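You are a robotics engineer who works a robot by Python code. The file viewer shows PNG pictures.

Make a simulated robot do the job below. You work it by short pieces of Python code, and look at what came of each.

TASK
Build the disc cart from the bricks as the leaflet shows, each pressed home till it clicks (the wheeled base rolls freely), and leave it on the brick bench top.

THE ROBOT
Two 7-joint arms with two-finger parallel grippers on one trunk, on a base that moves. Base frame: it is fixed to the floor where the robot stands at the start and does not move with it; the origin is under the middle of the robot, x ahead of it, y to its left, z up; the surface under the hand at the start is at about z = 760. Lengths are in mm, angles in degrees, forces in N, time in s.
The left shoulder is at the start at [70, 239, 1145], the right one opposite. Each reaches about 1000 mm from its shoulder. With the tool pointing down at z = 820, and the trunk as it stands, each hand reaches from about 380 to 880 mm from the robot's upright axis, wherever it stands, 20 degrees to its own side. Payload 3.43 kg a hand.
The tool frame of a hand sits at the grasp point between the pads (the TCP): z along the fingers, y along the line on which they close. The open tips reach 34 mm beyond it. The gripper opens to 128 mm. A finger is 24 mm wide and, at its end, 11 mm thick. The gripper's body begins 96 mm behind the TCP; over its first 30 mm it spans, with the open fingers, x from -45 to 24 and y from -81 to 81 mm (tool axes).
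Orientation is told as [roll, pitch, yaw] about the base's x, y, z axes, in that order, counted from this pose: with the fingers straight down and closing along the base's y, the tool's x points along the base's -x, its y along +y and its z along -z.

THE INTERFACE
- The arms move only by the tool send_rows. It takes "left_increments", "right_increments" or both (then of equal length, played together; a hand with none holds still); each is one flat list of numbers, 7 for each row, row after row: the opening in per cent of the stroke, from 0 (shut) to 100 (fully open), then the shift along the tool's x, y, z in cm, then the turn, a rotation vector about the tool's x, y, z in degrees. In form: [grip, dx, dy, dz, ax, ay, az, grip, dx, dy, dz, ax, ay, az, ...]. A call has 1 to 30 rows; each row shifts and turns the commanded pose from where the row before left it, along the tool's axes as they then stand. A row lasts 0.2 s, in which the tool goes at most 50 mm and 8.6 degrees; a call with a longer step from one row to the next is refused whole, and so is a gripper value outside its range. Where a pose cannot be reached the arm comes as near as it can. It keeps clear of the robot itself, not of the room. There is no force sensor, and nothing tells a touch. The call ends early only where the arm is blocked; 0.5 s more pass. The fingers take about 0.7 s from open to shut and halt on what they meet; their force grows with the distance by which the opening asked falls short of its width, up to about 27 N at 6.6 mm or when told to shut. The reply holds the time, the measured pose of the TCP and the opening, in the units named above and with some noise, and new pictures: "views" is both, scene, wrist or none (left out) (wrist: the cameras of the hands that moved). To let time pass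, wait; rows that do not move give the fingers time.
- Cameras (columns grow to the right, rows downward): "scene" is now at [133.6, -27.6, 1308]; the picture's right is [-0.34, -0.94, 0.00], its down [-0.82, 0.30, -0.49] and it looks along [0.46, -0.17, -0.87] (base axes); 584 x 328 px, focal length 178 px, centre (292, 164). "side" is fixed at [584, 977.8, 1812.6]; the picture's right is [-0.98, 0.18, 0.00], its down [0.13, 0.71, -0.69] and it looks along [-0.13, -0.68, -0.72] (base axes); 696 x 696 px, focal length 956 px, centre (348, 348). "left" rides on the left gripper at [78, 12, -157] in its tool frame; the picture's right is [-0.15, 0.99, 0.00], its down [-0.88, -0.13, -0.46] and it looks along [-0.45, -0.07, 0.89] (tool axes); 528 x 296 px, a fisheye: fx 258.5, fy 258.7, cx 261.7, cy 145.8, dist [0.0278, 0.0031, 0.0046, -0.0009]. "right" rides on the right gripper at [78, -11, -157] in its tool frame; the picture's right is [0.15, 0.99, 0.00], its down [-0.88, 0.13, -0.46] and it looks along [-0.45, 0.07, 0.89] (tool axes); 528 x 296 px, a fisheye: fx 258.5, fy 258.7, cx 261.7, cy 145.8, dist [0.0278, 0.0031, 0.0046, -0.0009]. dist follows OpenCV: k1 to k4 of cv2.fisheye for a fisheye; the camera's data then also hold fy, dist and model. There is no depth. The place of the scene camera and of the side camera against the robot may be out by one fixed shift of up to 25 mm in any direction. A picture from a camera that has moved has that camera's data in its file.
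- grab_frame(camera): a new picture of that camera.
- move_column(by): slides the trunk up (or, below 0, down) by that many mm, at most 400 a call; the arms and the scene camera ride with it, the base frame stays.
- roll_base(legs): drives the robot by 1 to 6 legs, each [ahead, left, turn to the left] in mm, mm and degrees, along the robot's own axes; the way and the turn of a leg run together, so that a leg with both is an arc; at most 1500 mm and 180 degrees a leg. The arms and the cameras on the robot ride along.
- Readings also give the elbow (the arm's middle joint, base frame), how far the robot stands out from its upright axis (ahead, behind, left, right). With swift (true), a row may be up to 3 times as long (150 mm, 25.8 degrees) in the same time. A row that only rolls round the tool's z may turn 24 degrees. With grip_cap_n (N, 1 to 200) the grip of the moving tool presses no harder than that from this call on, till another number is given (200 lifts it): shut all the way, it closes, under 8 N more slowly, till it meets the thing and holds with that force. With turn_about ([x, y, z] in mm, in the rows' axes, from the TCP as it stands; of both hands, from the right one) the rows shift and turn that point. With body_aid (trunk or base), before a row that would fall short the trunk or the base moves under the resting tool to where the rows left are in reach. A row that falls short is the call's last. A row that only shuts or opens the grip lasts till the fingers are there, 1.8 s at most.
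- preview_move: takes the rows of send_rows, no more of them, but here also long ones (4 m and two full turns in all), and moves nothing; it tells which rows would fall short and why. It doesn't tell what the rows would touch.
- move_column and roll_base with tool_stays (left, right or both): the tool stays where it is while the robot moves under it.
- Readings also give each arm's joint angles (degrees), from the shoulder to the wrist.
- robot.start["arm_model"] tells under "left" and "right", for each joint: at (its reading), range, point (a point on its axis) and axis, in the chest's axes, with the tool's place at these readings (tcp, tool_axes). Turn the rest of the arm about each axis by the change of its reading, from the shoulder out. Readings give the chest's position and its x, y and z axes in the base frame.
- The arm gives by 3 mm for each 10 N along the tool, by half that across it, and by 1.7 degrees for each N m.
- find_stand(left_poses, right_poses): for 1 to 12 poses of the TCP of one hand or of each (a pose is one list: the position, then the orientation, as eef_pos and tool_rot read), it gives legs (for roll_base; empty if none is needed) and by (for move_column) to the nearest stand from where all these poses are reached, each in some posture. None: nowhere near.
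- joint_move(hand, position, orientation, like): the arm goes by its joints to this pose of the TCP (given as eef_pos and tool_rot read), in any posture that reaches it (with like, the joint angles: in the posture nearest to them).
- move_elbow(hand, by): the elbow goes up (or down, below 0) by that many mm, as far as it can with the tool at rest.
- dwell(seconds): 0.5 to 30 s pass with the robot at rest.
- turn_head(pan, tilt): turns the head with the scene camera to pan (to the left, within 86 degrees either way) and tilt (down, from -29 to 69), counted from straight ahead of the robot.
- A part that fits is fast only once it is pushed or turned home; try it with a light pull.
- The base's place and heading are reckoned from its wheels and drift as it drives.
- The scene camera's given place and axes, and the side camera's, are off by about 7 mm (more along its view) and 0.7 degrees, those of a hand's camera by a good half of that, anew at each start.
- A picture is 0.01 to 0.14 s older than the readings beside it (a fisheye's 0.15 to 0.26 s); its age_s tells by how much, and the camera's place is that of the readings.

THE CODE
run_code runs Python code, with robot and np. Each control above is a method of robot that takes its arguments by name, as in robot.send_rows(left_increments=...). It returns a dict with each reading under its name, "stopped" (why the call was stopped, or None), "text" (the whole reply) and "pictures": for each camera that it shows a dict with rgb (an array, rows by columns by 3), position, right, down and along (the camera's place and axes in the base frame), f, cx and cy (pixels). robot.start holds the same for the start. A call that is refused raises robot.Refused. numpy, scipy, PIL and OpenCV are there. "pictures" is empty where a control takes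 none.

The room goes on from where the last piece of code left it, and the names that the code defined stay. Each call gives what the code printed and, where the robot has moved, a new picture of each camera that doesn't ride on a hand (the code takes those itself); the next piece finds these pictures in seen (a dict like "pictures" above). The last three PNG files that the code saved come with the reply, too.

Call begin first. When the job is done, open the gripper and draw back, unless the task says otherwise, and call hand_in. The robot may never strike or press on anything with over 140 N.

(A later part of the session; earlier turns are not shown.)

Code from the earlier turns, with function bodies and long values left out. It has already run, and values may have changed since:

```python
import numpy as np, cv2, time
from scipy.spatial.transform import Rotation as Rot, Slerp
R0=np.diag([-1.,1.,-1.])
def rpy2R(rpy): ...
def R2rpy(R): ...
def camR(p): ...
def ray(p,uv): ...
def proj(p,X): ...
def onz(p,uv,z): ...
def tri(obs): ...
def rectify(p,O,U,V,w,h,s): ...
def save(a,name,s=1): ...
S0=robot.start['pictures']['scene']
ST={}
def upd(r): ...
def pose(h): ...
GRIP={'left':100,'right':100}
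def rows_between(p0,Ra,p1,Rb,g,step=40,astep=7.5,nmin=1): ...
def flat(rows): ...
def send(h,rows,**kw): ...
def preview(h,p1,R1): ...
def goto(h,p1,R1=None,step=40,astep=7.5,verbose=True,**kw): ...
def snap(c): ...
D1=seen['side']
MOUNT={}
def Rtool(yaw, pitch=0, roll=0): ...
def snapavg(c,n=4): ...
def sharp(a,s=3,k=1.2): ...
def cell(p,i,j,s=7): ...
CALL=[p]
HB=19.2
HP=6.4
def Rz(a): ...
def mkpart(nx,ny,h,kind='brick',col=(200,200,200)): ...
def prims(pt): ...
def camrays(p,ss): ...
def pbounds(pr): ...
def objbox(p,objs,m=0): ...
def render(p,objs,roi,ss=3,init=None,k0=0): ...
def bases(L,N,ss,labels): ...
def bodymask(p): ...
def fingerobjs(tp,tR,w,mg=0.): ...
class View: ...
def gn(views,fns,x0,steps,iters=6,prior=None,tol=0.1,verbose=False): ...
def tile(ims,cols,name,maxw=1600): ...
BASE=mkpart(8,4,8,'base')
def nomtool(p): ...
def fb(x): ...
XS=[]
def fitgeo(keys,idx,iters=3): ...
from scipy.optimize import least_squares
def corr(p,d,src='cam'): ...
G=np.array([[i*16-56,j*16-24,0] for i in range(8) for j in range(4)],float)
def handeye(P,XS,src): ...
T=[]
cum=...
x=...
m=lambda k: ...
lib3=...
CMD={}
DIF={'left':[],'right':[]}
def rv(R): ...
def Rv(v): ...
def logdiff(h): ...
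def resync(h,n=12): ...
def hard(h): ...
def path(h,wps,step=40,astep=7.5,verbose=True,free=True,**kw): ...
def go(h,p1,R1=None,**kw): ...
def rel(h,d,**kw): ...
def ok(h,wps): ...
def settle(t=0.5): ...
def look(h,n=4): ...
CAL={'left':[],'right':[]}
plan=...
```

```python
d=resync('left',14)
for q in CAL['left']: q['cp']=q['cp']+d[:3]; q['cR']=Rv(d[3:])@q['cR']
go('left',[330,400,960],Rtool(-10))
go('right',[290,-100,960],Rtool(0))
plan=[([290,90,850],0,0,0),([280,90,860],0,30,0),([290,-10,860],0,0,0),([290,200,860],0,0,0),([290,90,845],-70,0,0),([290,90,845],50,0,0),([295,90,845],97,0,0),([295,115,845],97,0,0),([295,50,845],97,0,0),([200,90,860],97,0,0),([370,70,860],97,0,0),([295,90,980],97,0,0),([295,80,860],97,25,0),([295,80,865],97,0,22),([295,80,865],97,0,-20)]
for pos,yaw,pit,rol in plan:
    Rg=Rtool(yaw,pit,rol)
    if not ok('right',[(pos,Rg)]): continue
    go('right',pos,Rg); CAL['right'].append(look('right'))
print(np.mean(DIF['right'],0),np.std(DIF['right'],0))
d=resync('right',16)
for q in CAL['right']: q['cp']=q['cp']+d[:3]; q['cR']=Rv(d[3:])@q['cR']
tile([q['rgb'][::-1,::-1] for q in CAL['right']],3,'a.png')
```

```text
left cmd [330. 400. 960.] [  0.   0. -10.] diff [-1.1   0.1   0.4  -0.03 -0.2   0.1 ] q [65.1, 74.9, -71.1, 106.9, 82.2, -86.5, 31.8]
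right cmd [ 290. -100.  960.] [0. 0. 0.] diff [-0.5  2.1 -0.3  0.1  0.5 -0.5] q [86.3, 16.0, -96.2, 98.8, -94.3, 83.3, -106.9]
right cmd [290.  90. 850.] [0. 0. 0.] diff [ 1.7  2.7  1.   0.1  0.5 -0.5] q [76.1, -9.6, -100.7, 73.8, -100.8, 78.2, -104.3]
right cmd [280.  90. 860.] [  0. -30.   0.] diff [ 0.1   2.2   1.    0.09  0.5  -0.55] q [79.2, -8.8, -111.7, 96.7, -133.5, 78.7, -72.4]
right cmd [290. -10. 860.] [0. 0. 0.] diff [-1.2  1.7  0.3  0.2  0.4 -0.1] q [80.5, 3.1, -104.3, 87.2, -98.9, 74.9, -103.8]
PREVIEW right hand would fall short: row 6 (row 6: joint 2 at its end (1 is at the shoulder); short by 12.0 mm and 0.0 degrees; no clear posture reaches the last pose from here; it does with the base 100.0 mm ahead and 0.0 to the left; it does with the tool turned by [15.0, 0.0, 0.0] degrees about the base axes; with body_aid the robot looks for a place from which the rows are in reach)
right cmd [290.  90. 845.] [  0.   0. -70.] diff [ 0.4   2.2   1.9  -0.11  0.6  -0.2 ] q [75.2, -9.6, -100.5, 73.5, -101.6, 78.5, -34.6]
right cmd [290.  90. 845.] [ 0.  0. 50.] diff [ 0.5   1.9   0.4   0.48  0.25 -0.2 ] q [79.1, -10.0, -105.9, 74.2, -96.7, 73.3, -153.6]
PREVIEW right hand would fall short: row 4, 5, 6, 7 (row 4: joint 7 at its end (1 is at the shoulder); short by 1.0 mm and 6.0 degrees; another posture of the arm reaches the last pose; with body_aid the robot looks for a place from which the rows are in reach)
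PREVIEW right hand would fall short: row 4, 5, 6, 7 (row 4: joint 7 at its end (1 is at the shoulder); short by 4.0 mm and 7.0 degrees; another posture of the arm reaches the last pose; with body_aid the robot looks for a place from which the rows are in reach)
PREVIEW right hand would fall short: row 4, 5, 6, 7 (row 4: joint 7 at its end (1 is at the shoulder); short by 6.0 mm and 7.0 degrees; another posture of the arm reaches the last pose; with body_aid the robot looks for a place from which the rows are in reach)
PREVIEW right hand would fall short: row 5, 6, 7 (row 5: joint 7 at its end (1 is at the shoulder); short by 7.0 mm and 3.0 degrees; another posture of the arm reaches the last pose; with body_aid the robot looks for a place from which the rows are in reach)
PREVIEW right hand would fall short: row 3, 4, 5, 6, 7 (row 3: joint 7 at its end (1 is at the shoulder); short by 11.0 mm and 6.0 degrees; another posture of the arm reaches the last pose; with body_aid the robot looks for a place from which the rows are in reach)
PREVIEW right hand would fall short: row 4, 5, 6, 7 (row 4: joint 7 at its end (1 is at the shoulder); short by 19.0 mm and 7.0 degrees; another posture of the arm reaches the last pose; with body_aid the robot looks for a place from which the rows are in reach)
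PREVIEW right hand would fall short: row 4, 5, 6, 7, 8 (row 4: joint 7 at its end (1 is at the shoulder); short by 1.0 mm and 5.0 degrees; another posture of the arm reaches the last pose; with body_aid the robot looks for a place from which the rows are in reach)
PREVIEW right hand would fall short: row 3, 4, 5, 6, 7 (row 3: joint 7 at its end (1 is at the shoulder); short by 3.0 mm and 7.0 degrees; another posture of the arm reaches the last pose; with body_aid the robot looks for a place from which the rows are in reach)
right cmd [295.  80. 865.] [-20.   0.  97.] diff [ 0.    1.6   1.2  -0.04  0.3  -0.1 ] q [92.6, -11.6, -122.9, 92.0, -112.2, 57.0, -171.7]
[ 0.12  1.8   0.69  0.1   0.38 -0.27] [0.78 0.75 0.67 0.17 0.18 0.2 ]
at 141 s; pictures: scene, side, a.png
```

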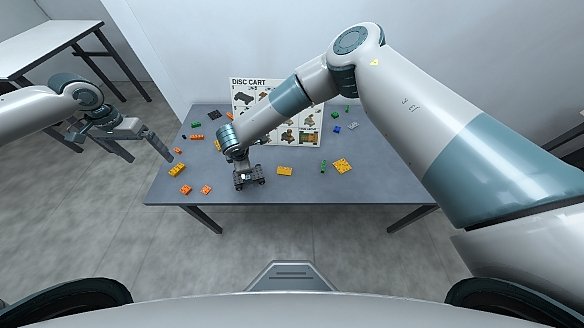

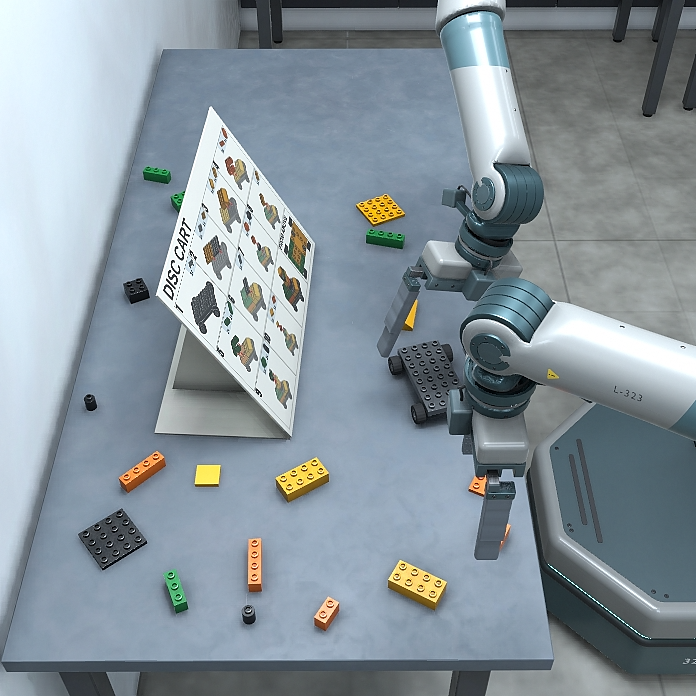

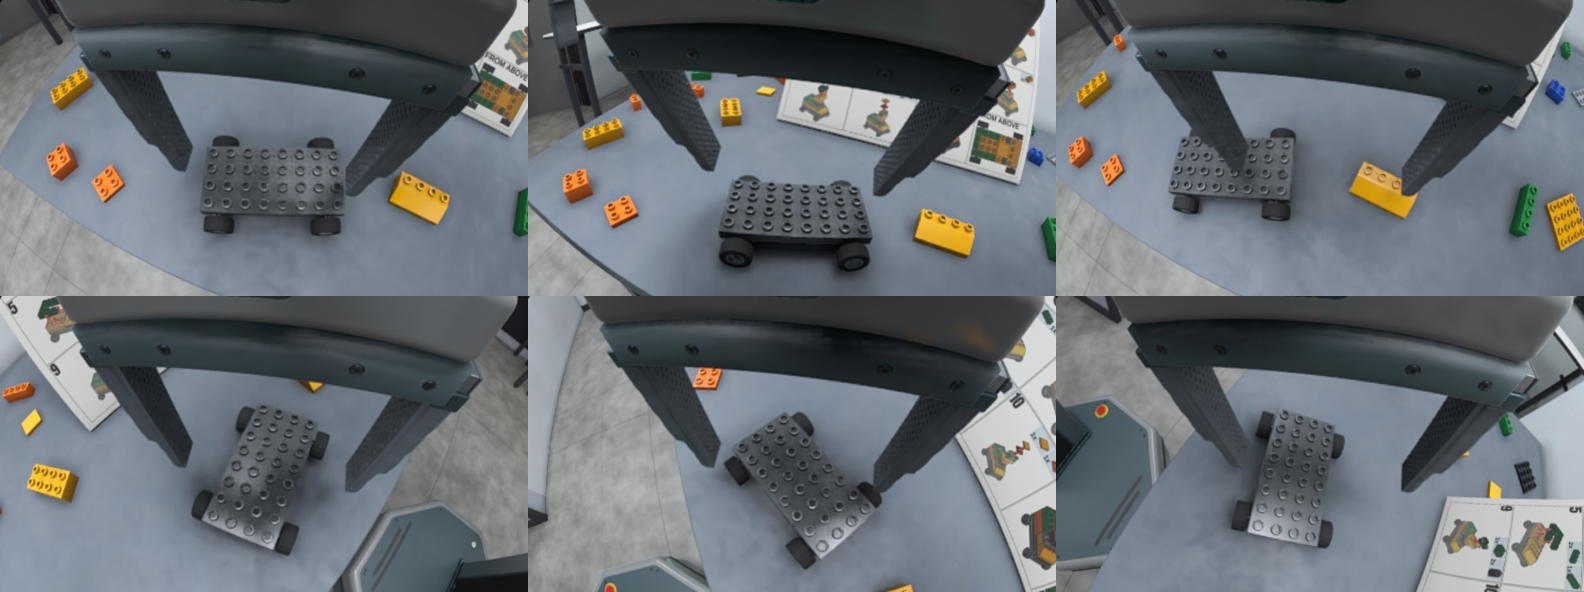

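```python
go('right',[290,60,880],Rtool(0))
plan=[([295,90,845],-83,0,0),([295,55,845],-83,0,0),([205,90,860],-83,0,0),([370,70,860],-83,0,0),([295,90,980],-83,0,0),([295,60,865],-83,-15,0),([295,80,865],-83,0,22),([295,80,865],-83,0,-20),([290,90,845],-140,0,0)]
for pos,yaw,pit,rol in plan:
    Rg=Rtool(yaw,pit,rol)
    if not ok('right',[(pos,Rg)]): continue
    go('right',pos,Rg); CAL['right'].append(look('right'))
d=resync('right',18); print(d)
for q in CAL['right']: q['cp']=q['cp']+d[:3]; q['cR']=Rv(d[3:])@q['cR']
go('right',[290,-50,900],Rtool(-60))
go('right',[260,-300,960],Rtool(-10))
```

```text
right cmd [290.  60. 880.] [0. 0. 0.] diff [ 0.1 -1.3  0.3  0.1  0.   0. ] q [85.9, -6.6, -109.8, 80.9, -91.3, 70.1, -102.0]
right cmd [295.  90. 845.] [  0.   0. -83.] diff [ 0.1  -0.2   1.   -0.02  0.2  -0.  ] q [82.7, -11.5, -111.6, 73.2, -91.4, 68.5, -21.2]
right cmd [295.  55. 845.] [  0.   0. -83.] diff [ 1.5   0.    0.5  -0.01  0.1   0.1 ] q [83.9, -6.9, -111.9, 78.3, -92.1, 67.9, -20.7]
right cmd [205.  90. 860.] [  0.   0. -83.] diff [ 0.5  -0.3   0.3  -0.1  -0.01  0.1 ] q [85.6, -9.0, -112.2, 92.9, -96.2, 68.7, -3.5]
right cmd [370.  70. 860.] [  0.   0. -83.] diff [ 0.2   0.9  -0.4   0.07  0.21  0.1 ] q [82.2, -12.9, -108.2, 57.6, -87.6, 71.8, -36.2]
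right cmd [295.  90. 980.] [  0.   0. -83.] diff [-0.6  -0.8  -0.7   0.1   0.01  0.1 ] q [93.8, -8.7, -102.7, 80.6, -84.2, 77.3, -19.2]
right cmd [295.  60. 865.] [  0.  15. -83.] diff [-0.2  -0.6   0.6  -0.11  0.08  0.23] q [82.0, 1.5, -105.4, 84.4, -90.3, 60.0, -25.2]
right cmd [295.  80. 865.] [ 22.  -0. -83.] diff [-0.4   0.1   0.2  -0.01  0.1  -0.1 ] q [87.5, -7.6, -115.3, 94.5, -119.2, 65.8, 6.6]
right cmd [295.  80. 865.] [-20.   0. -83.] diff [-0.4   0.6   0.1  -0.11  0.09 -0.2 ] q [79.6, -16.1, -105.0, 51.6, -74.9, 87.1, -40.7]
right cmd [290.  90. 845.] [   0.    0. -140.] diff [ 0.7 -0.4  0.2  0.   0.   0. ] q [85.1, -11.8, -113.7, 74.9, -89.0, 66.6, 37.2]
[ 0.08 -0.11  0.12 -0.01  0.04  0.02]
right cmd [290. -50. 900.] [  0.   0. -60.] diff [ 0.6   1.3   0.    0.01 -0.22 -0.3 ] q [92.0, 6.5, -113.4, 93.6, -89.9, 66.6, -43.4]
right cmd [ 260. -300.  960.] [  0.   0. -10.] diff [-0.2   1.    0.5  -0.02 -0.1  -0.2 ] q [101.2, 38.1, -116.7, 109.2, -88.2, 68.4, -111.5]
at 169 s; pictures: scene, side
```

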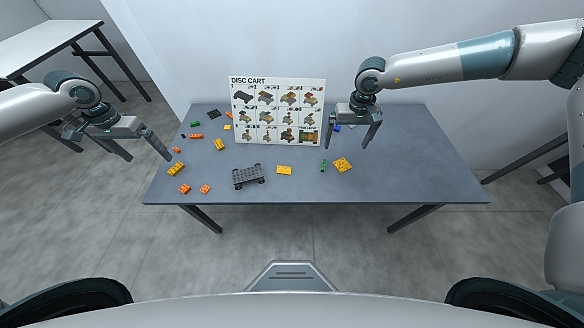

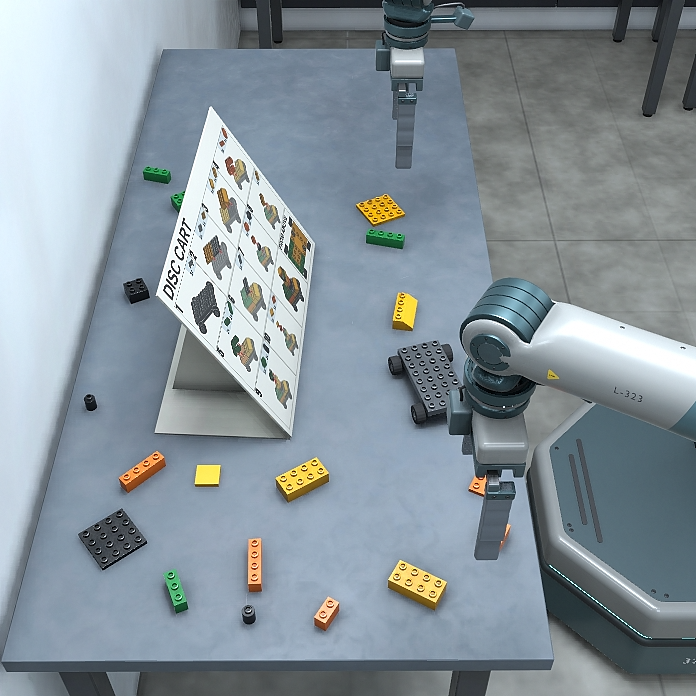

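```python
NOM={}
for h in CAL:
    NOM[h]=(np.mean([q['cR'].T@(q['position']-q['cp']) for q in CAL[h]],0), Rot.from_matrix([q['cR'].T@camR(q) for q in CAL[h]]).mean().as_matrix()); print(h,NOM[h][0],NOM[h][1].T)
def fb6(x): return [(BASE,Rv([x[4],x[5],0])@Rz(x[3]),x[:3]-Rv([x[4],x[5],0])@np.array([0,0,BASE['h']]))],None
t=time.time()
for h in CAL:
    for p in CAL[h]:
        x=np.array([294,87.5,791.5,96.67])
        v=View(p,objbox(p,fb(x)[0],12),occl=fingerobjs(*nomtool(p),128,3),sig=1.6,hp=5,ss=2)
        best=None
        for dx in(-4,0,4):
            for dy in(-4,0,4):
                xx=x+[dx,dy,0,0]; v.solve(v.setup(fb(xx)[0]),False)
                if best is None or v.score>best[0]: best=(v.score,xx)
        x,H=gn([v],[fb],best[1],[.8,.8,1.5,.8],3)
        v=View(p,objbox(p,fb(x)[0],6),occl=fingerobjs(*nomtool(p),128,3))
        x,H=gn([v],[fb6],np.r_[x,0,0],[.3,.3,.6,.3,.8,.8],5,prior=[50,50,50,50,1,1])
        p['x6']=x; p['H6']=H; print(h,x,round(v.score,3))
print(time.time()-t)
```

```text
left [  77.91   11.18 -156.8 ] [[-0.15  0.99 -0.  ]
 [-0.88 -0.13 -0.46]
 [-0.45 -0.07  0.89]]
right [  77.87  -11.59 -157.07] [[ 0.15  0.99  0.  ]
 [-0.88  0.13 -0.46]
 [-0.45  0.07  0.89]]
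left [297.41  86.23 788.16  96.7    0.31  -0.12] 0.704
left [298.49  86.4  787.45  96.72  -0.05  -0.13] 0.657
left [297.31  85.91 786.86  96.62   0.32   0.16] 0.785
left [296.99  86.68 785.66  96.58   0.39   0.15] 0.793
left [296.63  87.16 786.38  96.71   0.24  -0.08] 0.824
left [298.05  86.67 786.22  96.65   0.59  -0.04] 0.799
left [296.66  84.63 788.19  96.65   0.21  -0.19] 0.829
left [298.37  86.31 790.26  96.8    0.57   0.05] 0.78
left [297.13  86.13 785.03  96.68   0.    -0.1 ] 0.8
left [294.03  89.23 786.42  96.63  -0.04   0.37] 0.722
left [295.    91.75 788.49  96.77   0.22   0.32] 0.838
left [288.87  90.   787.7   96.65   0.16   0.03] 0.754
left [293.77  91.31 785.95  96.77  -0.03   0.36] 0.777
left [293.52  90.84 785.74  96.66  -0.2   -0.02] 0.822
right [294.23  87.93 792.    96.69   0.27  -0.1 ] 0.712
right [295.01  85.77 791.7   96.95   0.4   -0.31] 0.834
right [294.19  87.24 792.05  96.79   0.37  -0.23] 0.805
right [293.02  86.17 790.57  96.73  -0.28  -0.17] 0.678
right [292.74  88.13 790.51  96.76   0.51   0.16] 0.646
right [292.97  88.4  792.02  97.04   0.74   0.43] 0.77
right [293.86  87.73 791.49  96.86  -0.38  -0.22] 0.699
right [292.82  87.74 789.72  96.78  -0.45  -0.39] 0.656
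right [292.74  86.31 791.23  96.78  -0.29  -0.27] 0.793
right [293.41  86.76 789.68  96.8   -0.49  -0.18] 0.801
right [292.75  87.26 790.18  96.83  -0.18  -0.26] 0.801
right [293.08  85.81 789.6   96.8    0.18  -0.44] 0.567
right [293.72  86.82 791.12  96.7   -0.02  -0.22] 0.774
right [293.27  85.53 791.22  97.01  -0.74  -0.44] 0.766
right [292.32  88.24 790.43  96.84  -0.36   0.04] 0.634
65.92821002006531
at 169 s; pictures: none, as the robot has not moved
```

```python
def camfrom(p,tp,tR,mt):
    R=tR@mt[1]; return dict(p,position=tp+tR@mt[0],right=R[:,0],down=R[:,1],along=R[:,2])
def mk(h,d): return (np.array([78,11.5 if h=='left' else -11.5,-157.])+NOM[h][1]@d[:3],NOM[h][1]@Rv(d[3:6]))
def toolbest(p):
    tp2=p['position']-p['cR']@np.array([78,11.5 if p['hand']=='left' else -11.5,-157.])
    R2=camR(p)@NOM[p['hand']][1].T
    return 0.6*p['cp']+0.2*p['tp']+0.2*tp2, Rot.from_matrix([p['cR'],R2,R2]).mean().as_matrix()
def res(z,ret=False):
    o=[];raw=[]
    for k,h in enumerate(CAL):
        mt=mk(h,z[6*k:6*k+6]); zc=z[12:16]+(np.r_[z[16:19],0] if k else 0)
        for p in CAL[h]:
            q=camfrom(p,*toolbest(p),mt); T_=camR(p)@camR(q).T
            t=T_@(zc[:3]-q['position'])+p['position']; R=T_@Rz(zc[3])
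            x=p['x6']; Rm=Rv([x[4],x[5],0])@Rz(x[3]); e=rv(Rm@R.T)
            d=np.r_[x[:3]-t,e[2],e[0],e[1]]; raw.append(d)
            o.append(d/[.35,.35,.5,.08,.2,.2])
        o.append(z[6*k:6*k+6]/[3,3,4,.35,.35,.35])
    o.append(z[16:19]/.4)
    return np.array(raw) if ret else np.concatenate(o)
s=least_squares(res,np.r_[np.zeros(12),294,87,791,96.7,0,0,0],loss='soft_l1'); z=s.x
print(z); print(np.sqrt(np.diag(np.linalg.inv(s.jac.T@s.jac)))); print(res(z,True)); print(res(z,True).std(0))
MT={'left':mk('left',z[:6]),'right':mk('right',z[6:12])}
print(MT)
```

```text
[ -4.75   0.68  -3.35  -0.27   0.14  -0.27   1.04   1.51  -0.04   0.34  -0.13  -0.27 293.88  86.53 790.88  96.98   0.04   0.26   0.23]
[0.33 0.4  0.44 0.06 0.07 0.09 0.3  0.36 0.42 0.06 0.07 0.09 0.18 0.19 0.49 0.09 0.21 0.22 0.43]
[[ 0.07 -0.72  0.01  0.03  0.07 -0.14]
 [ 0.05  0.3   0.29  0.03 -0.28 -0.14]
 [ 0.23 -0.48 -0.41 -0.05  0.07  0.12]
 [-1.14  0.28 -0.57 -0.08  0.12  0.14]
 [-1.36 -0.03 -0.48  0.04 -0.01 -0.09]
 [ 0.02 -0.04  0.31 -0.01  0.34 -0.03]
 [ 0.5   0.11  0.04  0.01 -0.08 -0.06]
 [ 0.37  0.26  0.14  0.03  0.15  0.03]
 [ 0.25  0.22 -0.24  0.12 -0.19 -0.02]
 [ 0.03 -0.2  -0.51 -0.06 -0.12  0.09]
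 [-0.5  -0.15  0.5  -0.03  0.02  0.08]
 [-0.42  0.45  0.17 -0.05  0.37  0.05]
 [-0.3  -0.22  0.25  0.02 -0.08  0.05]
 [ 0.93 -0.28 -0.13 -0.07 -0.26 -0.32]
 [-0.45 -0.3   0.59 -0.05 -0.04  0.17]
 [ 0.33 -0.44  1.18  0.06  0.03  0.02]
 [ 0.83 -0.17  0.47  0.01  0.12  0.12]
 [ 0.05 -0.54  0.72 -0.07 -0.02  0.19]
 [-0.17  0.42 -0.31 -0.02  0.06  0.14]
 [-0.19 -0.13  0.18  0.1   0.48  0.14]
 [-0.08  0.23  0.47  0.03 -0.14  0.1 ]
 [-0.13  0.23 -0.63 -0.05 -0.23 -0.06]
 [-0.02  0.29 -0.21 -0.08 -0.03  0.02]
 [ 0.55  0.14 -0.24 -0.03 -0.23  0.17]
 [-0.57  0.79 -0.67  0.01  0.05  0.06]
 [ 0.94 -0.07 -1.5   0.02  0.48 -0.16]
 [ 0.2   0.3   0.22  0.04  0.15  0.08]
 [-0.02 -0.23  0.18  0.13 -0.37 -0.1 ]
 [-0.4  -0.06 -0.25  0.04  0.05 -0.01]]
[0.52 0.33 0.52 0.06 0.21 0.12]
{'left': (array([  79.61,    6.93, -160.29]), array([[-0.14, -0.88, -0.46],
       [ 0.99, -0.13, -0.06],
       [-0.  , -0.46,  0.89]])), 'right': (array([  76.84,  -10.28, -157.73]), array([[ 0.15, -0.88, -0.45],
       [ 0.99,  0.14,  0.06],
       [ 0.  , -0.45,  0.89]]))}
at 169 s; pictures: none, as the robot has not moved
```

```python
lib4=r'''
def toolbest(p):
    h=p['hand']; tp2=p['position0']-p['cR']@np.array([78,11.5 if h=='left' else -11.5,-157.])
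    R2=p['camR0']@NOM[h][1].T
    if p.get('loaded'): return 0.5*p['tp']+0.5*tp2, R2
    return 0.6*p['cp']+0.2*p['tp']+0.2*tp2, Rot.from_matrix([p['cR'],R2,R2]).mean().as_matrix()
def look(h,n=4,loaded=False):
    settle(); p=snapavg(h,n); p['cp'],p['cR']=CMD[h]; p['w']=ST[h+'_width']; p['loaded']=loaded
    p['position0']=np.array(p['position']); p['camR0']=camR(p)
    p['P'],p['R']=toolbest(p)
    return camfrom(p,p['P'],p['R'],MT[h])
def grip(h,w,n=1,**kw):
    GRIP[h]=float(np.clip(w/128*100,0,100))
    r=send(h,[[GRIP[h],0,0,0,0,0,0]]*n,**kw); return ST[h+'_width']
def outline(p,objs,roi,sc=4):
    Z,L,N=render(p,objs,roi,sc); x0,y0,x1,y1=roi
    I=cv2.resize(p['rgb'][y0:y1,x0:x1].astype(np.float32),None,fx=sc,fy=sc,interpolation=cv2.INTER_CUBIC)
    e=np.zeros(L.shape,bool); e[:-1]|=L[:-1]!=L[1:]; e[:,:-1]|=L[:,:-1]!=L[:,1:]; I[e]=(255,0,255)
    return I[::-1,::-1] if p.get('hand') else I
'''
open('lib4.py','w').write(lib4); exec(lib4)
ims=[]; FP=[]
for h in ['left','right']:
    for w in [64,20]:
        print(grip(h,w)); p=look(h); FP.append(p); print(p['w'])
        p2=dict(p,rgb=255*(p['rgb']/255)**0.7)
        ims.append(outline(p2,fingerobjs(p['P'],p['R'],p['w']),(160,70,370,215),4))
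tile(ims,2,'a.png',1700)
```

```text
64.3
64.3
19.6
19.6
63.7
63.7
20.1
20.1
at 174 s; pictures: scene, side, a.png
```

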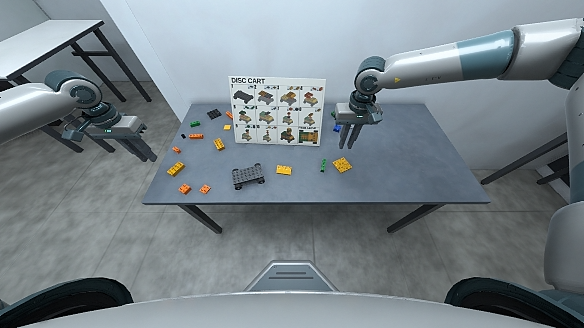

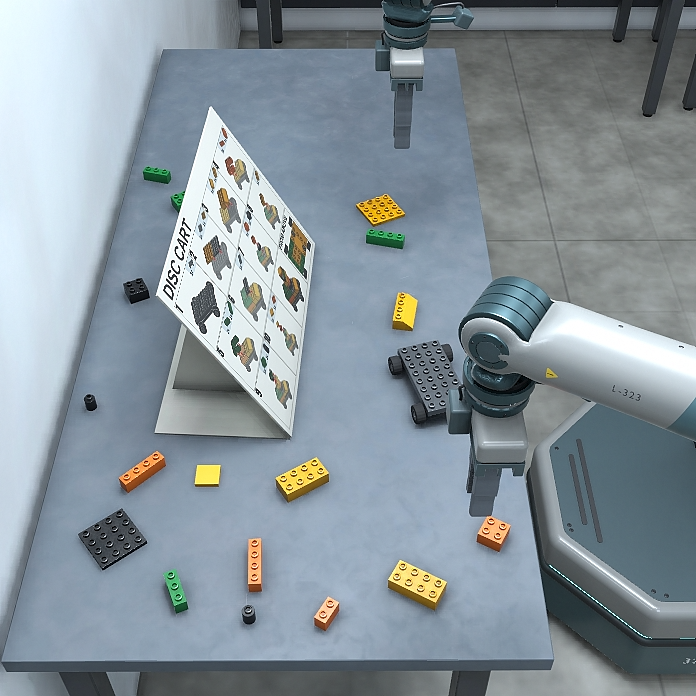

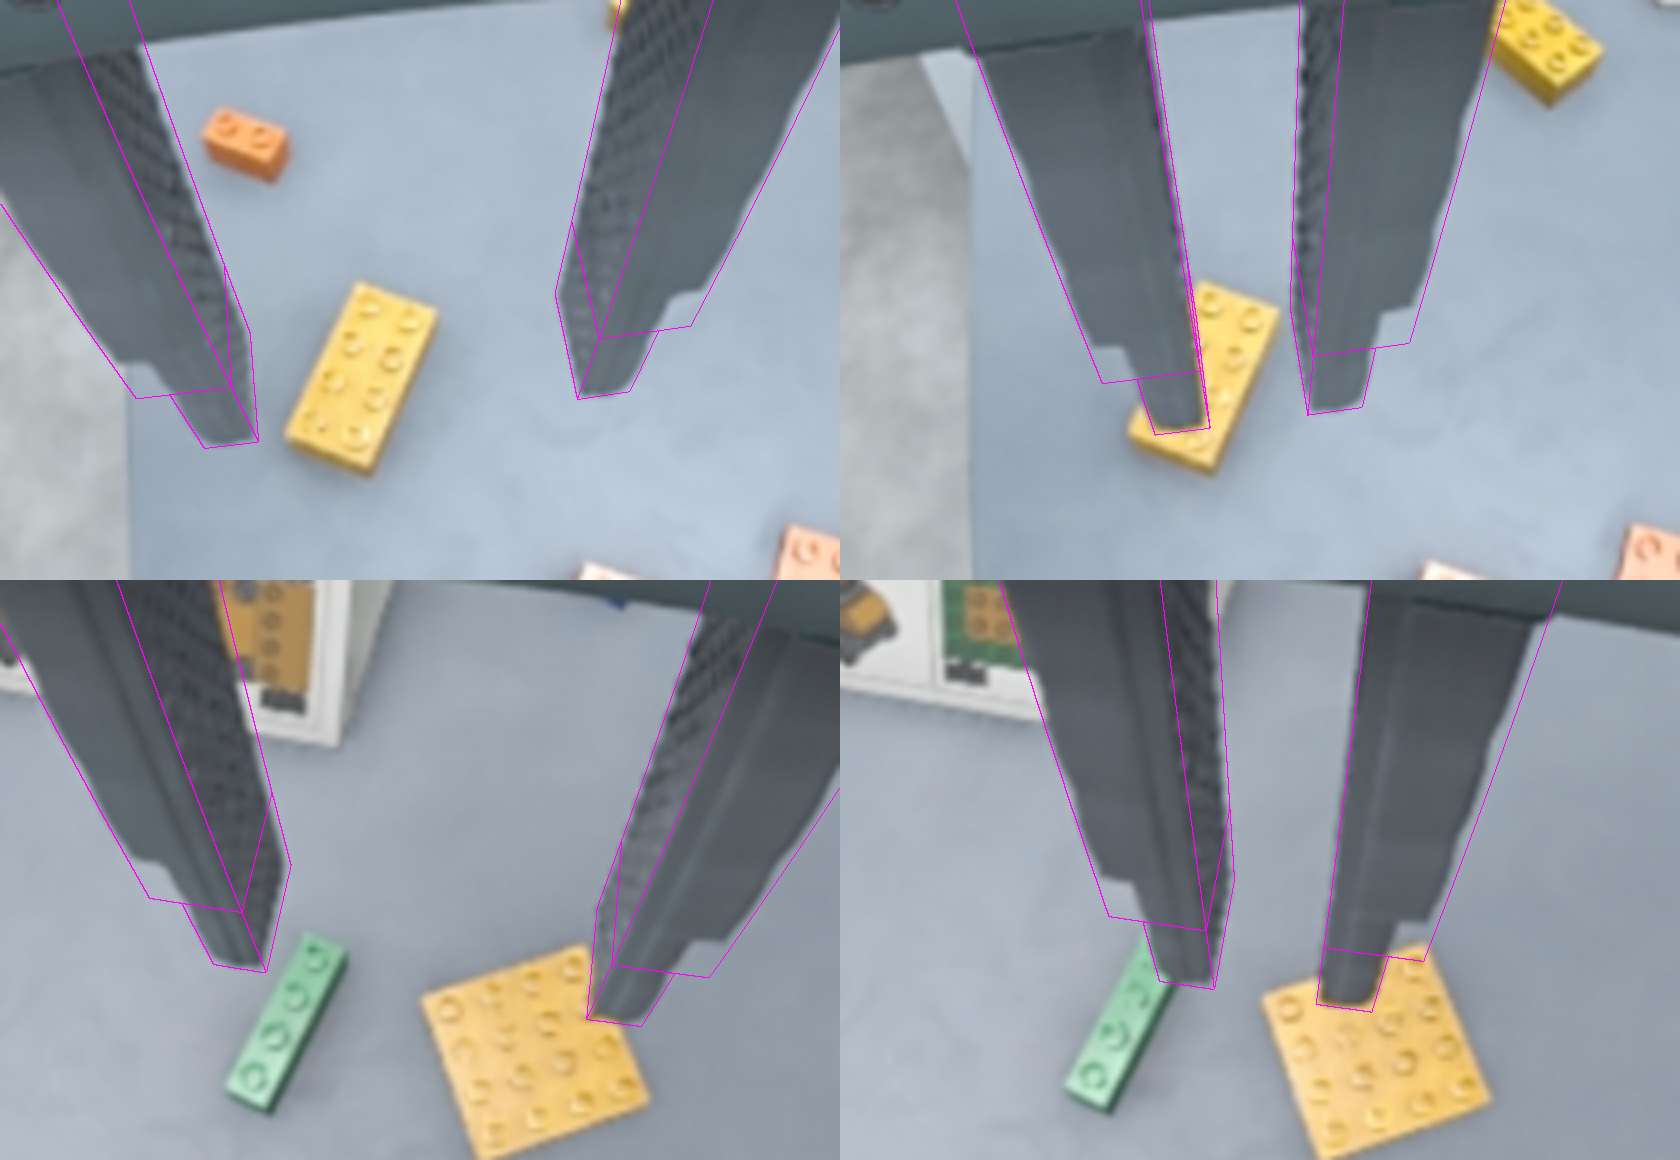

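```python
lib5=r'''
ZT=759.0
def fingerobjs(tp,tR,w,mg=0.):
    o=[]
    for s in(-1,1):
        for z0,z1,th in((-10,34,10.7),(-96,-10,17)):
            ys=sorted([s*(w/2-mg),s*(w/2+th+mg)])
            o.append((dict(nx=0,ny=0,h=0,kind='finger',lo=np.array([-12-mg,ys[0],z0-mg]),hi=np.array([12+mg,ys[1],z1+mg])),tR,tp))
    return o
def occ(p,mg=1.): return fingerobjs(p['P'],p['R'],p['w'],mg) if p.get('hand') else ()
def find(p,pt,x0,span=6,yaws=None,fitz=True,dstep=4,zs=1.5):
    fn=lambda x:([(pt,Rz(x[3]),x[:3])],None)
    x0=np.array(x0,float)
    if yaws is None: yaws=[x0[3]]
    roi=objbox(p,[fn(np.r_[x0[:3],a])[0][0] for a in yaws],10+span*1.5)
    if span>0 or len(yaws)>1:
        v=View(p,roi,occl=occ(p,2),sig=1.5,hp=6,ss=1); best=None
        g=np.arange(-span,span+.1,dstep) if span>0 else [0]
        for a in yaws:
            for dx in g:
                for dy in g:
                    xx=np.r_[x0[:3]+[dx,dy,0],a]; v.solve(v.setup(fn(xx)[0],near=5),False); sc=(v.y**2).sum()-1.5*(v.r**2).sum()
                    if best is None or sc>best[0]: best=(sc,xx)
        x0=best[1]
    v=View(p,objbox(p,fn(x0)[0],10),occl=occ(p,2),sig=1.3,hp=5,ss=2)
    x,H=gn([v],[fn],x0,[.8,.8,0,2],5,tol=.15)
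    v=View(p,objbox(p,fn(x)[0],7),occl=occ(p))
    x,H=gn([v],[fn],x,[.3,.3,.6 if fitz else 0,.7],6,prior=[50,50,zs,50])
    return x,v
def tab(x): return (Rz(10.6)@np.r_[x[:2],0])[:2]
def untab(X,Y,z=0): return Rz(-10.6)@np.array([X,Y,z],float)
'''
open('lib5.py','w').write(lib5); exec(lib5)
PT={'k44':mkpart(4,4,HP),'y44':mkpart(4,4,HP),'slope':mkpart(2,4,HB,'slope'),'y24a':mkpart(2,4,HB),'y24b':mkpart(2,4,HB),
 'o14a':mkpart(4,1,HB),'o14b':mkpart(4,1,HB),'o12':mkpart(1,2,HB),'g13a':mkpart(3,1,HB),'g13b':mkpart(3,1,HB),'g14':mkpart(1,4,HB),
 'gray':mkpart(2,4,HP),'k22':mkpart(2,2,HB),'o22':mkpart(2,2,HB),'g22':mkpart(2,2,HB),'ra':mkpart(1,1,HB,'round'),'rb':mkpart(1,1,HB,'round'),
 'o22p':mkpart(2,2,HP),'tile':mkpart(2,2,HP,'tile'),'blue':mkpart(2,2,HB)}
px={'o14a':(142,468),'o14b':(255,562),'tile':(208,474),'y24a':(303,475),'y24b':(417,579),'o22p':(483,483),'o22':(493,529),'k44':(113,538),'g13a':(175,587),'ra':(248,610),'rb':(90,399),'o12':(327,610),'k22':(136,287),'slope':(404,308),'g14':(385,236),'y44':(381,207),'g13b':(157,171)}
POS={}
Dn=dict(D1,rgb=D1['rgb'].astype(np.float32))
t=time.time(); ims=[]
for k,uv in px.items():
    pt=PT[k]; c=onz(Dn,uv,ZT+pt['h'])[0]; c[2]=ZT
    sym=360 if k=='slope' else (90 if pt['nx']==pt['ny'] else 180)
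    x,v=find(Dn,pt,np.r_[c,0],span=0,yaws=[0] if pt['kind']=='round' else np.arange(0,sym,10),fitz=False)
    POS[k]=x; print(k,x,tab(x),round(v.score,2)); ims.append(v.pic(3))
for k,uv in {'g22':(338,101),'blue':(345,122),'gray':(364,114)}.items():
    c=onz(S0,uv,ZT+PT[k]['h'])[0]; c[2]=ZT; POS[k]=np.r_[c,0]; print(k,c,tab(c))
print(time.time()-t); tile(ims,4,'a.png')
```

```text
o14a [713.55 164.69 759.    34.58] [671.08 293.14] 0.67
o14b [581.38 335.42 759.    82.8 ] [509.76 436.64] 0.67
tile [627.69 182.86 759.    78.96] [583.34 295.2 ] 0.75
y24a [503.89 217.64 759.   112.04] [455.26 306.62] 0.65
y24b [389.8  399.6  759.    50.38] [309.64 464.48] 0.62
o22p [265.7  267.11 759.    53.15] [212.03 311.43] 0.69
o22 [276.76 346.1  759.    49.88] [208.37 391.1 ] 0.65
k44 [756.11 259.35 759.    28.02] [695.5  394.02] 0.48
g13a [680.96 353.76 759.   103.01] [604.26 472.99] 0.54
ra [597.02 401.27 759.   -48.5 ] [513.02 504.24] 0.58
rb [782.73  26.64 759.   -20.06] [764.47 170.17] 0.73
o12 [505.05 417.43 759.   138.32] [419.64 503.21] 0.67
k22 [ 710.03 -200.91  759.     16.07] [734.87 -66.87] 0.69
slope [295.18 -73.51 759.   159.54] [303.66 -17.96] 0.69
g14 [ 288.6  -253.89  759.     64.87] [ 330.38 -196.47] 0.71
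y44 [ 278.64 -340.8   759.     17.43] [ 336.58 -283.73] 0.66
g13b [ 662.02 -510.66  759.    152.68] [ 744.66 -380.17] 0.7
g22 [ 631.8  -416.95  759.  ] [ 697.72 -293.62]
blue [ 516.85 -388.93  759.  ] [ 579.57 -287.22]
gray [ 538.36 -492.72  759.  ] [ 619.81 -385.28]
6.847895383834839
at 174 s; pictures: a.png
```

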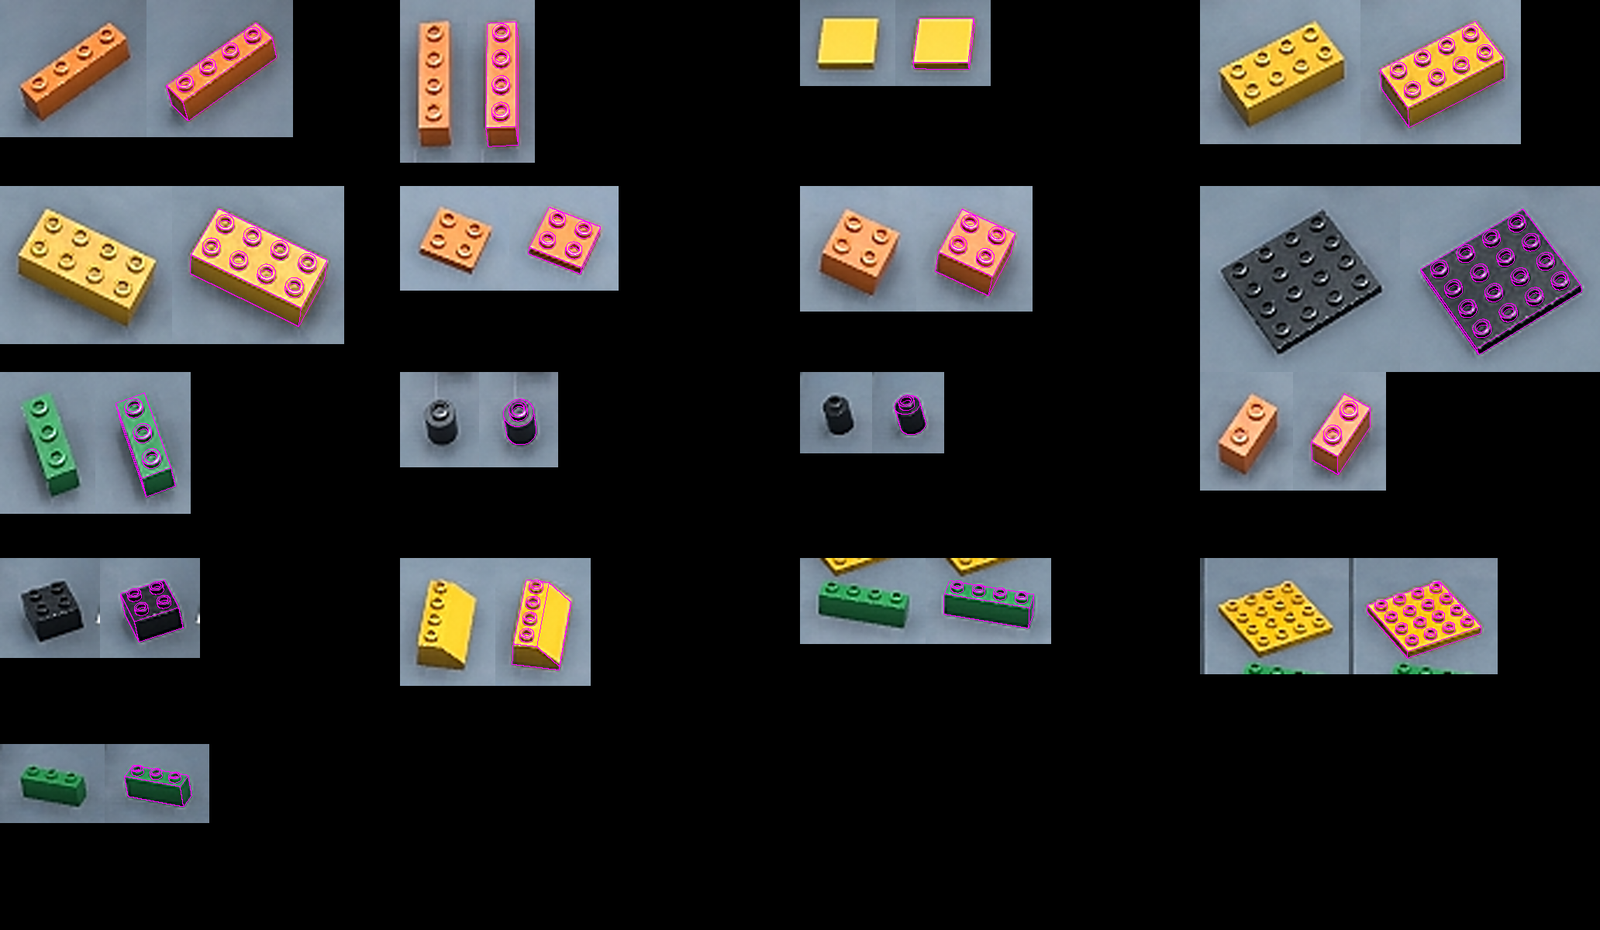

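```python
lib6=r'''
def drive(legs):
    b0=np.array(ST['robot x, y, heading']); r=upd(robot.roll_base(legs=[[float(a) for a in l] for l in legs])); settle(); b1=np.array(ST['robot x, y, heading'])
    dR=Rz(b1[2]-b0[2])
    for h in CMD:
        CMD[h]=(dR@(CMD[h][0]-np.r_[b0[:2],0])+np.r_[b1[:2],0],dR@CMD[h][1]); DIF[h][:]=[]; d=logdiff(h); print(h,'diff after drive',d)
    print('base',b1,'table',tab(b1)); return r
def drive_to(X,Y,head=-10.6):
    b=np.array(ST['robot x, y, heading']); d=Rz(-b[2])@(untab(X,Y)-np.r_[b[:2],0])
    dh=head-b[2]
    return drive([[d[0],d[1],dh if abs(dh)>1 else 0]])
def column(by):
    r=upd(robot.move_column(by=float(by))); settle()
    for h in CMD:
        CMD[h]=(CMD[h][0]+[0,0,by],CMD[h][1]); DIF[h][:]=[]; print(h,'diff after column',logdiff(h))
    print(ST['chest position'])
def dither(h,n=6,a=3.):
    p0,R=CMD[h]
    for i in range(n):
        go(h,p0+[0,0,a*((i+1)%2)],R@Rv([0,0,1.0*((i+1)%2)]),verbose=False)
    d=resync(h,max(n,min(len(DIF[h]),12))); print('resync',h,d)
'''
open('lib6.py','w').write(lib6); exec(lib6)
go('right',[170,-330,1000],Rtool(-10)); go('left',[290,300,1000],Rtool(-10))
grip('left',100); grip('right',100)
drive_to(-100,139)
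dither('left'); dither('right')
k=POS['k44']
for z in [900,795]:
    print(z,ok('left',[([k[0],k[1],z],Rtool(k[3]-90))]),ok('left',[([k[0],k[1],z],Rtool(k[3]))]))
```

```text
right cmd [ 170. -330. 1000.] [  0.   0. -10.] diff [ 0.8   0.3   0.8  -0.2   0.03 -0.  ] q [106.8, 49.1, -117.4, 125.6, -89.7, 72.0, -106.6]
left cmd [ 290.  300. 1000.] [  0.   0. -10.] diff [-1.   -0.3  -1.3   0.28 -0.15  0.3 ] q [67.8, 68.8, -68.0, 120.2, 83.3, -95.0, 50.3]
left diff after drive [-1.67 -2.97  0.1   0.08 -0.12  0.3 ]
right diff after drive [ 0.03 -2.66  0.9  -0.02 -0.1   0.1 ]
base [-73.6 156.1 -10.2] table [-101.06  139.9 ]
resync left [-2.06 -1.5  -0.74  0.02  0.03  0.37]
resync right [ 0.9  -1.06  1.41 -0.1   0.02  0.14]
900 True True
795 True True
at 190 s; pictures: scene, side
```

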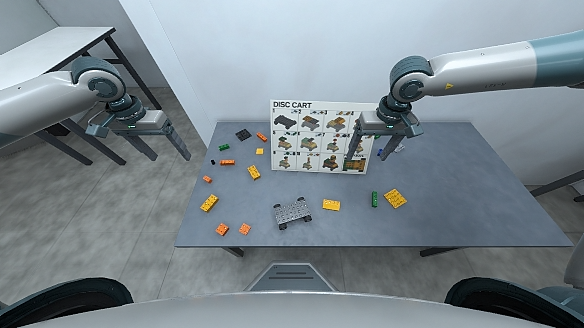

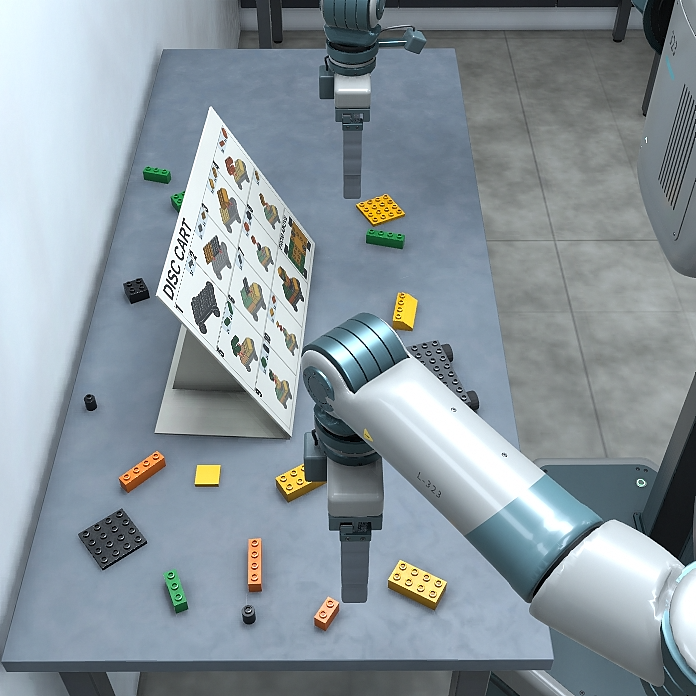

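```python
k=POS['k44']; h='left'
path(h,[([600,300,950],Rtool(-40)),([k[0],k[1],860],Rtool(k[3]-90))])
p=look(h); x,v=find(p,PT['k44'],k,span=8); print(x,v.score)
POS['k44']=x
save(p['rgb'][::-1,::-1],'a.png',2); save(v.pic(5),'b.png')
```

```text
left cmd [756.11 259.35 860.  ] [  0.     0.   -61.98] diff [ 1.29 -0.95  0.    0.28 -0.31 -0.12] q [72.5, 17.7, -75.8, 39.8, 72.4, -82.3, -30.6]
[753.32 261.64 758.34  27.93] 0.6434530915242485
at 194 s; pictures: scene, side, a.png, b.png
```

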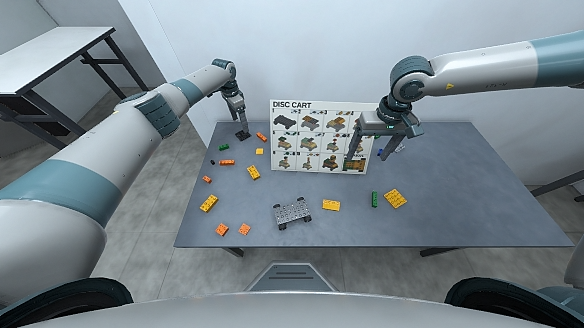

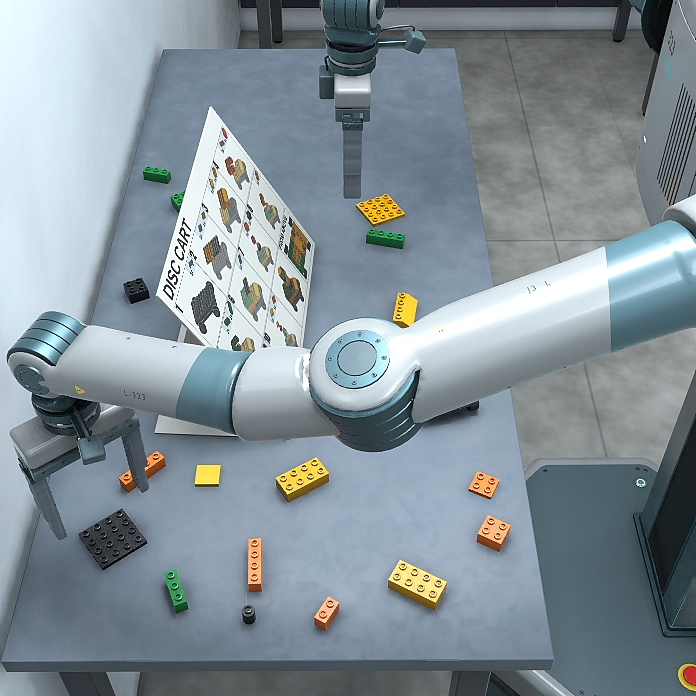

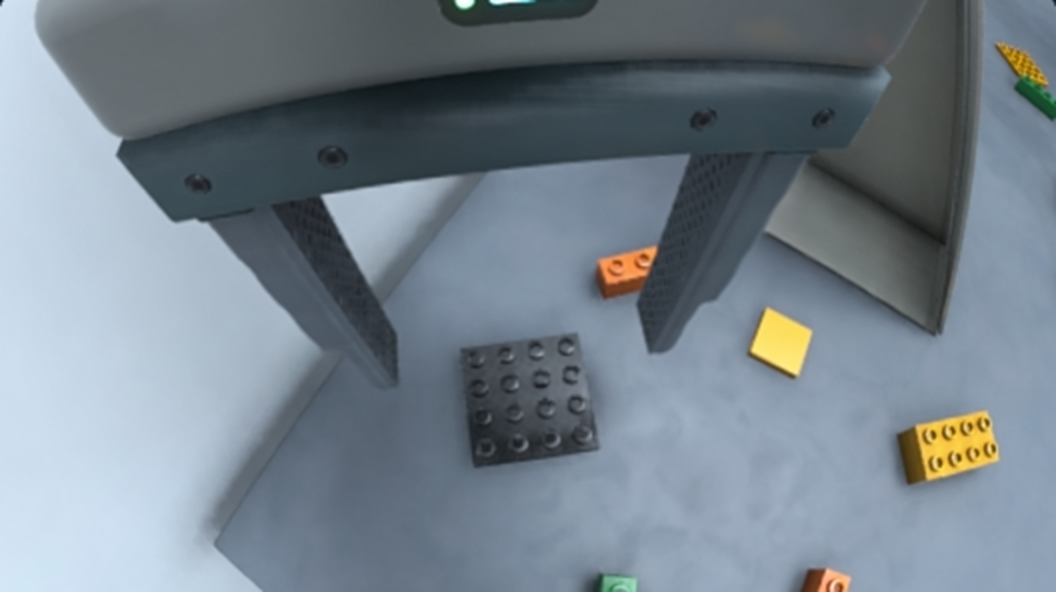

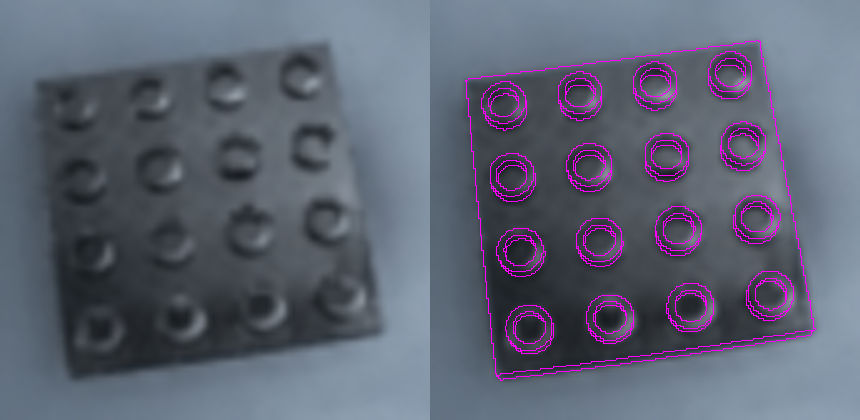

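```python
def fith(p,k,x0):
    pt=dict(PT[k])
    x,v=find(p,pt,x0,span=8,fitz=False)
    def fn(x): return [(dict(pt,h=x[4]),Rz(x[3]),x[:3])],None
    x,H=gn([v],[fn],np.r_[x,pt['h']],[.3,.3,0,.7,.4],6); return x,round(v.score,2)
for k in ['y24a','y24b','o14b','o22','o22p','tile','y44']: print(k,fith(Dn,k,POS[k]))
for h_,i in [('left',10),('right',1)]:
    q=CAL[h_][i]; q['position0']=np.array(q['position']); q['camR0']=camR(q); q['P'],q['R']=toolbest(q); q=camfrom(q,q['P'],q['R'],MT[h_])
    for k in ['slope','o22','o22p']: print(h_,k,fith(q,k,POS[k]))
h='left'; x=POS['k44']
grip(h,80)
go(h,[x[0],x[1],x[2]+34+14],Rtool(x[3]-90))
p=look(h); x,v=find(p,PT['k44'],x,span=0); print(x,v.score,p['P']); POS['k44']=x
save(v.pic(5),'b.png')
```

```text
y24a (array([503.84, 217.75, 759.  , 112.02,  19.4 ]), np.float64(0.66))
y24b (array([389.87, 399.83, 759.  ,  50.37,  19.63]), np.float64(0.62))
o14b (array([581.38, 335.83, 759.  ,  82.75,  19.9 ]), np.float64(0.67))
o22 (array([276.81, 346.19, 759.  ,  49.93,  19.37]), np.float64(0.65))
o22p (array([265.63, 266.87, 759.  ,  53.09,   5.95]), np.float64(0.69))
tile (array([627.7 , 182.8 , 759.  ,  79.28,   6.29]), np.float64(0.75))
y44 (array([ 278.53, -341.32,  759.  ,   17.39,    5.88]), np.float64(0.66))
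left slope (array([300.04, -72.53, 759.  , 159.82,  17.48]), np.float64(0.88))
left o22 (array([279.79, 348.4 , 759.  ,  49.6 ,  19.12]), np.float64(0.92))
left o22p (array([268.82, 269.2 , 759.  ,  52.62,   6.13]), np.float64(0.94))
right slope (array([301.63, -72.66, 759.  , 159.78,  17.9 ]), np.float64(0.85))
right o22 (array([280.96, 349.48, 759.  ,  49.97,  19.21]), np.float64(0.93))
right o22p (array([270.28, 270.29, 759.  ,  52.72,   5.79]), np.float64(0.95))
left cmd [753.32 261.64 806.34] [  0.     0.   -62.07] diff [ 0.68  0.46 -0.64  0.36 -0.26 -0.03] q [69.2, 14.5, -75.2, 32.1, 71.1, -77.5, -34.8]
[753.75 261.23 757.96  27.94] 0.6514056170709663 [753.3  261.56 806.12]
at 197 s; pictures: scene, side, b.png
```

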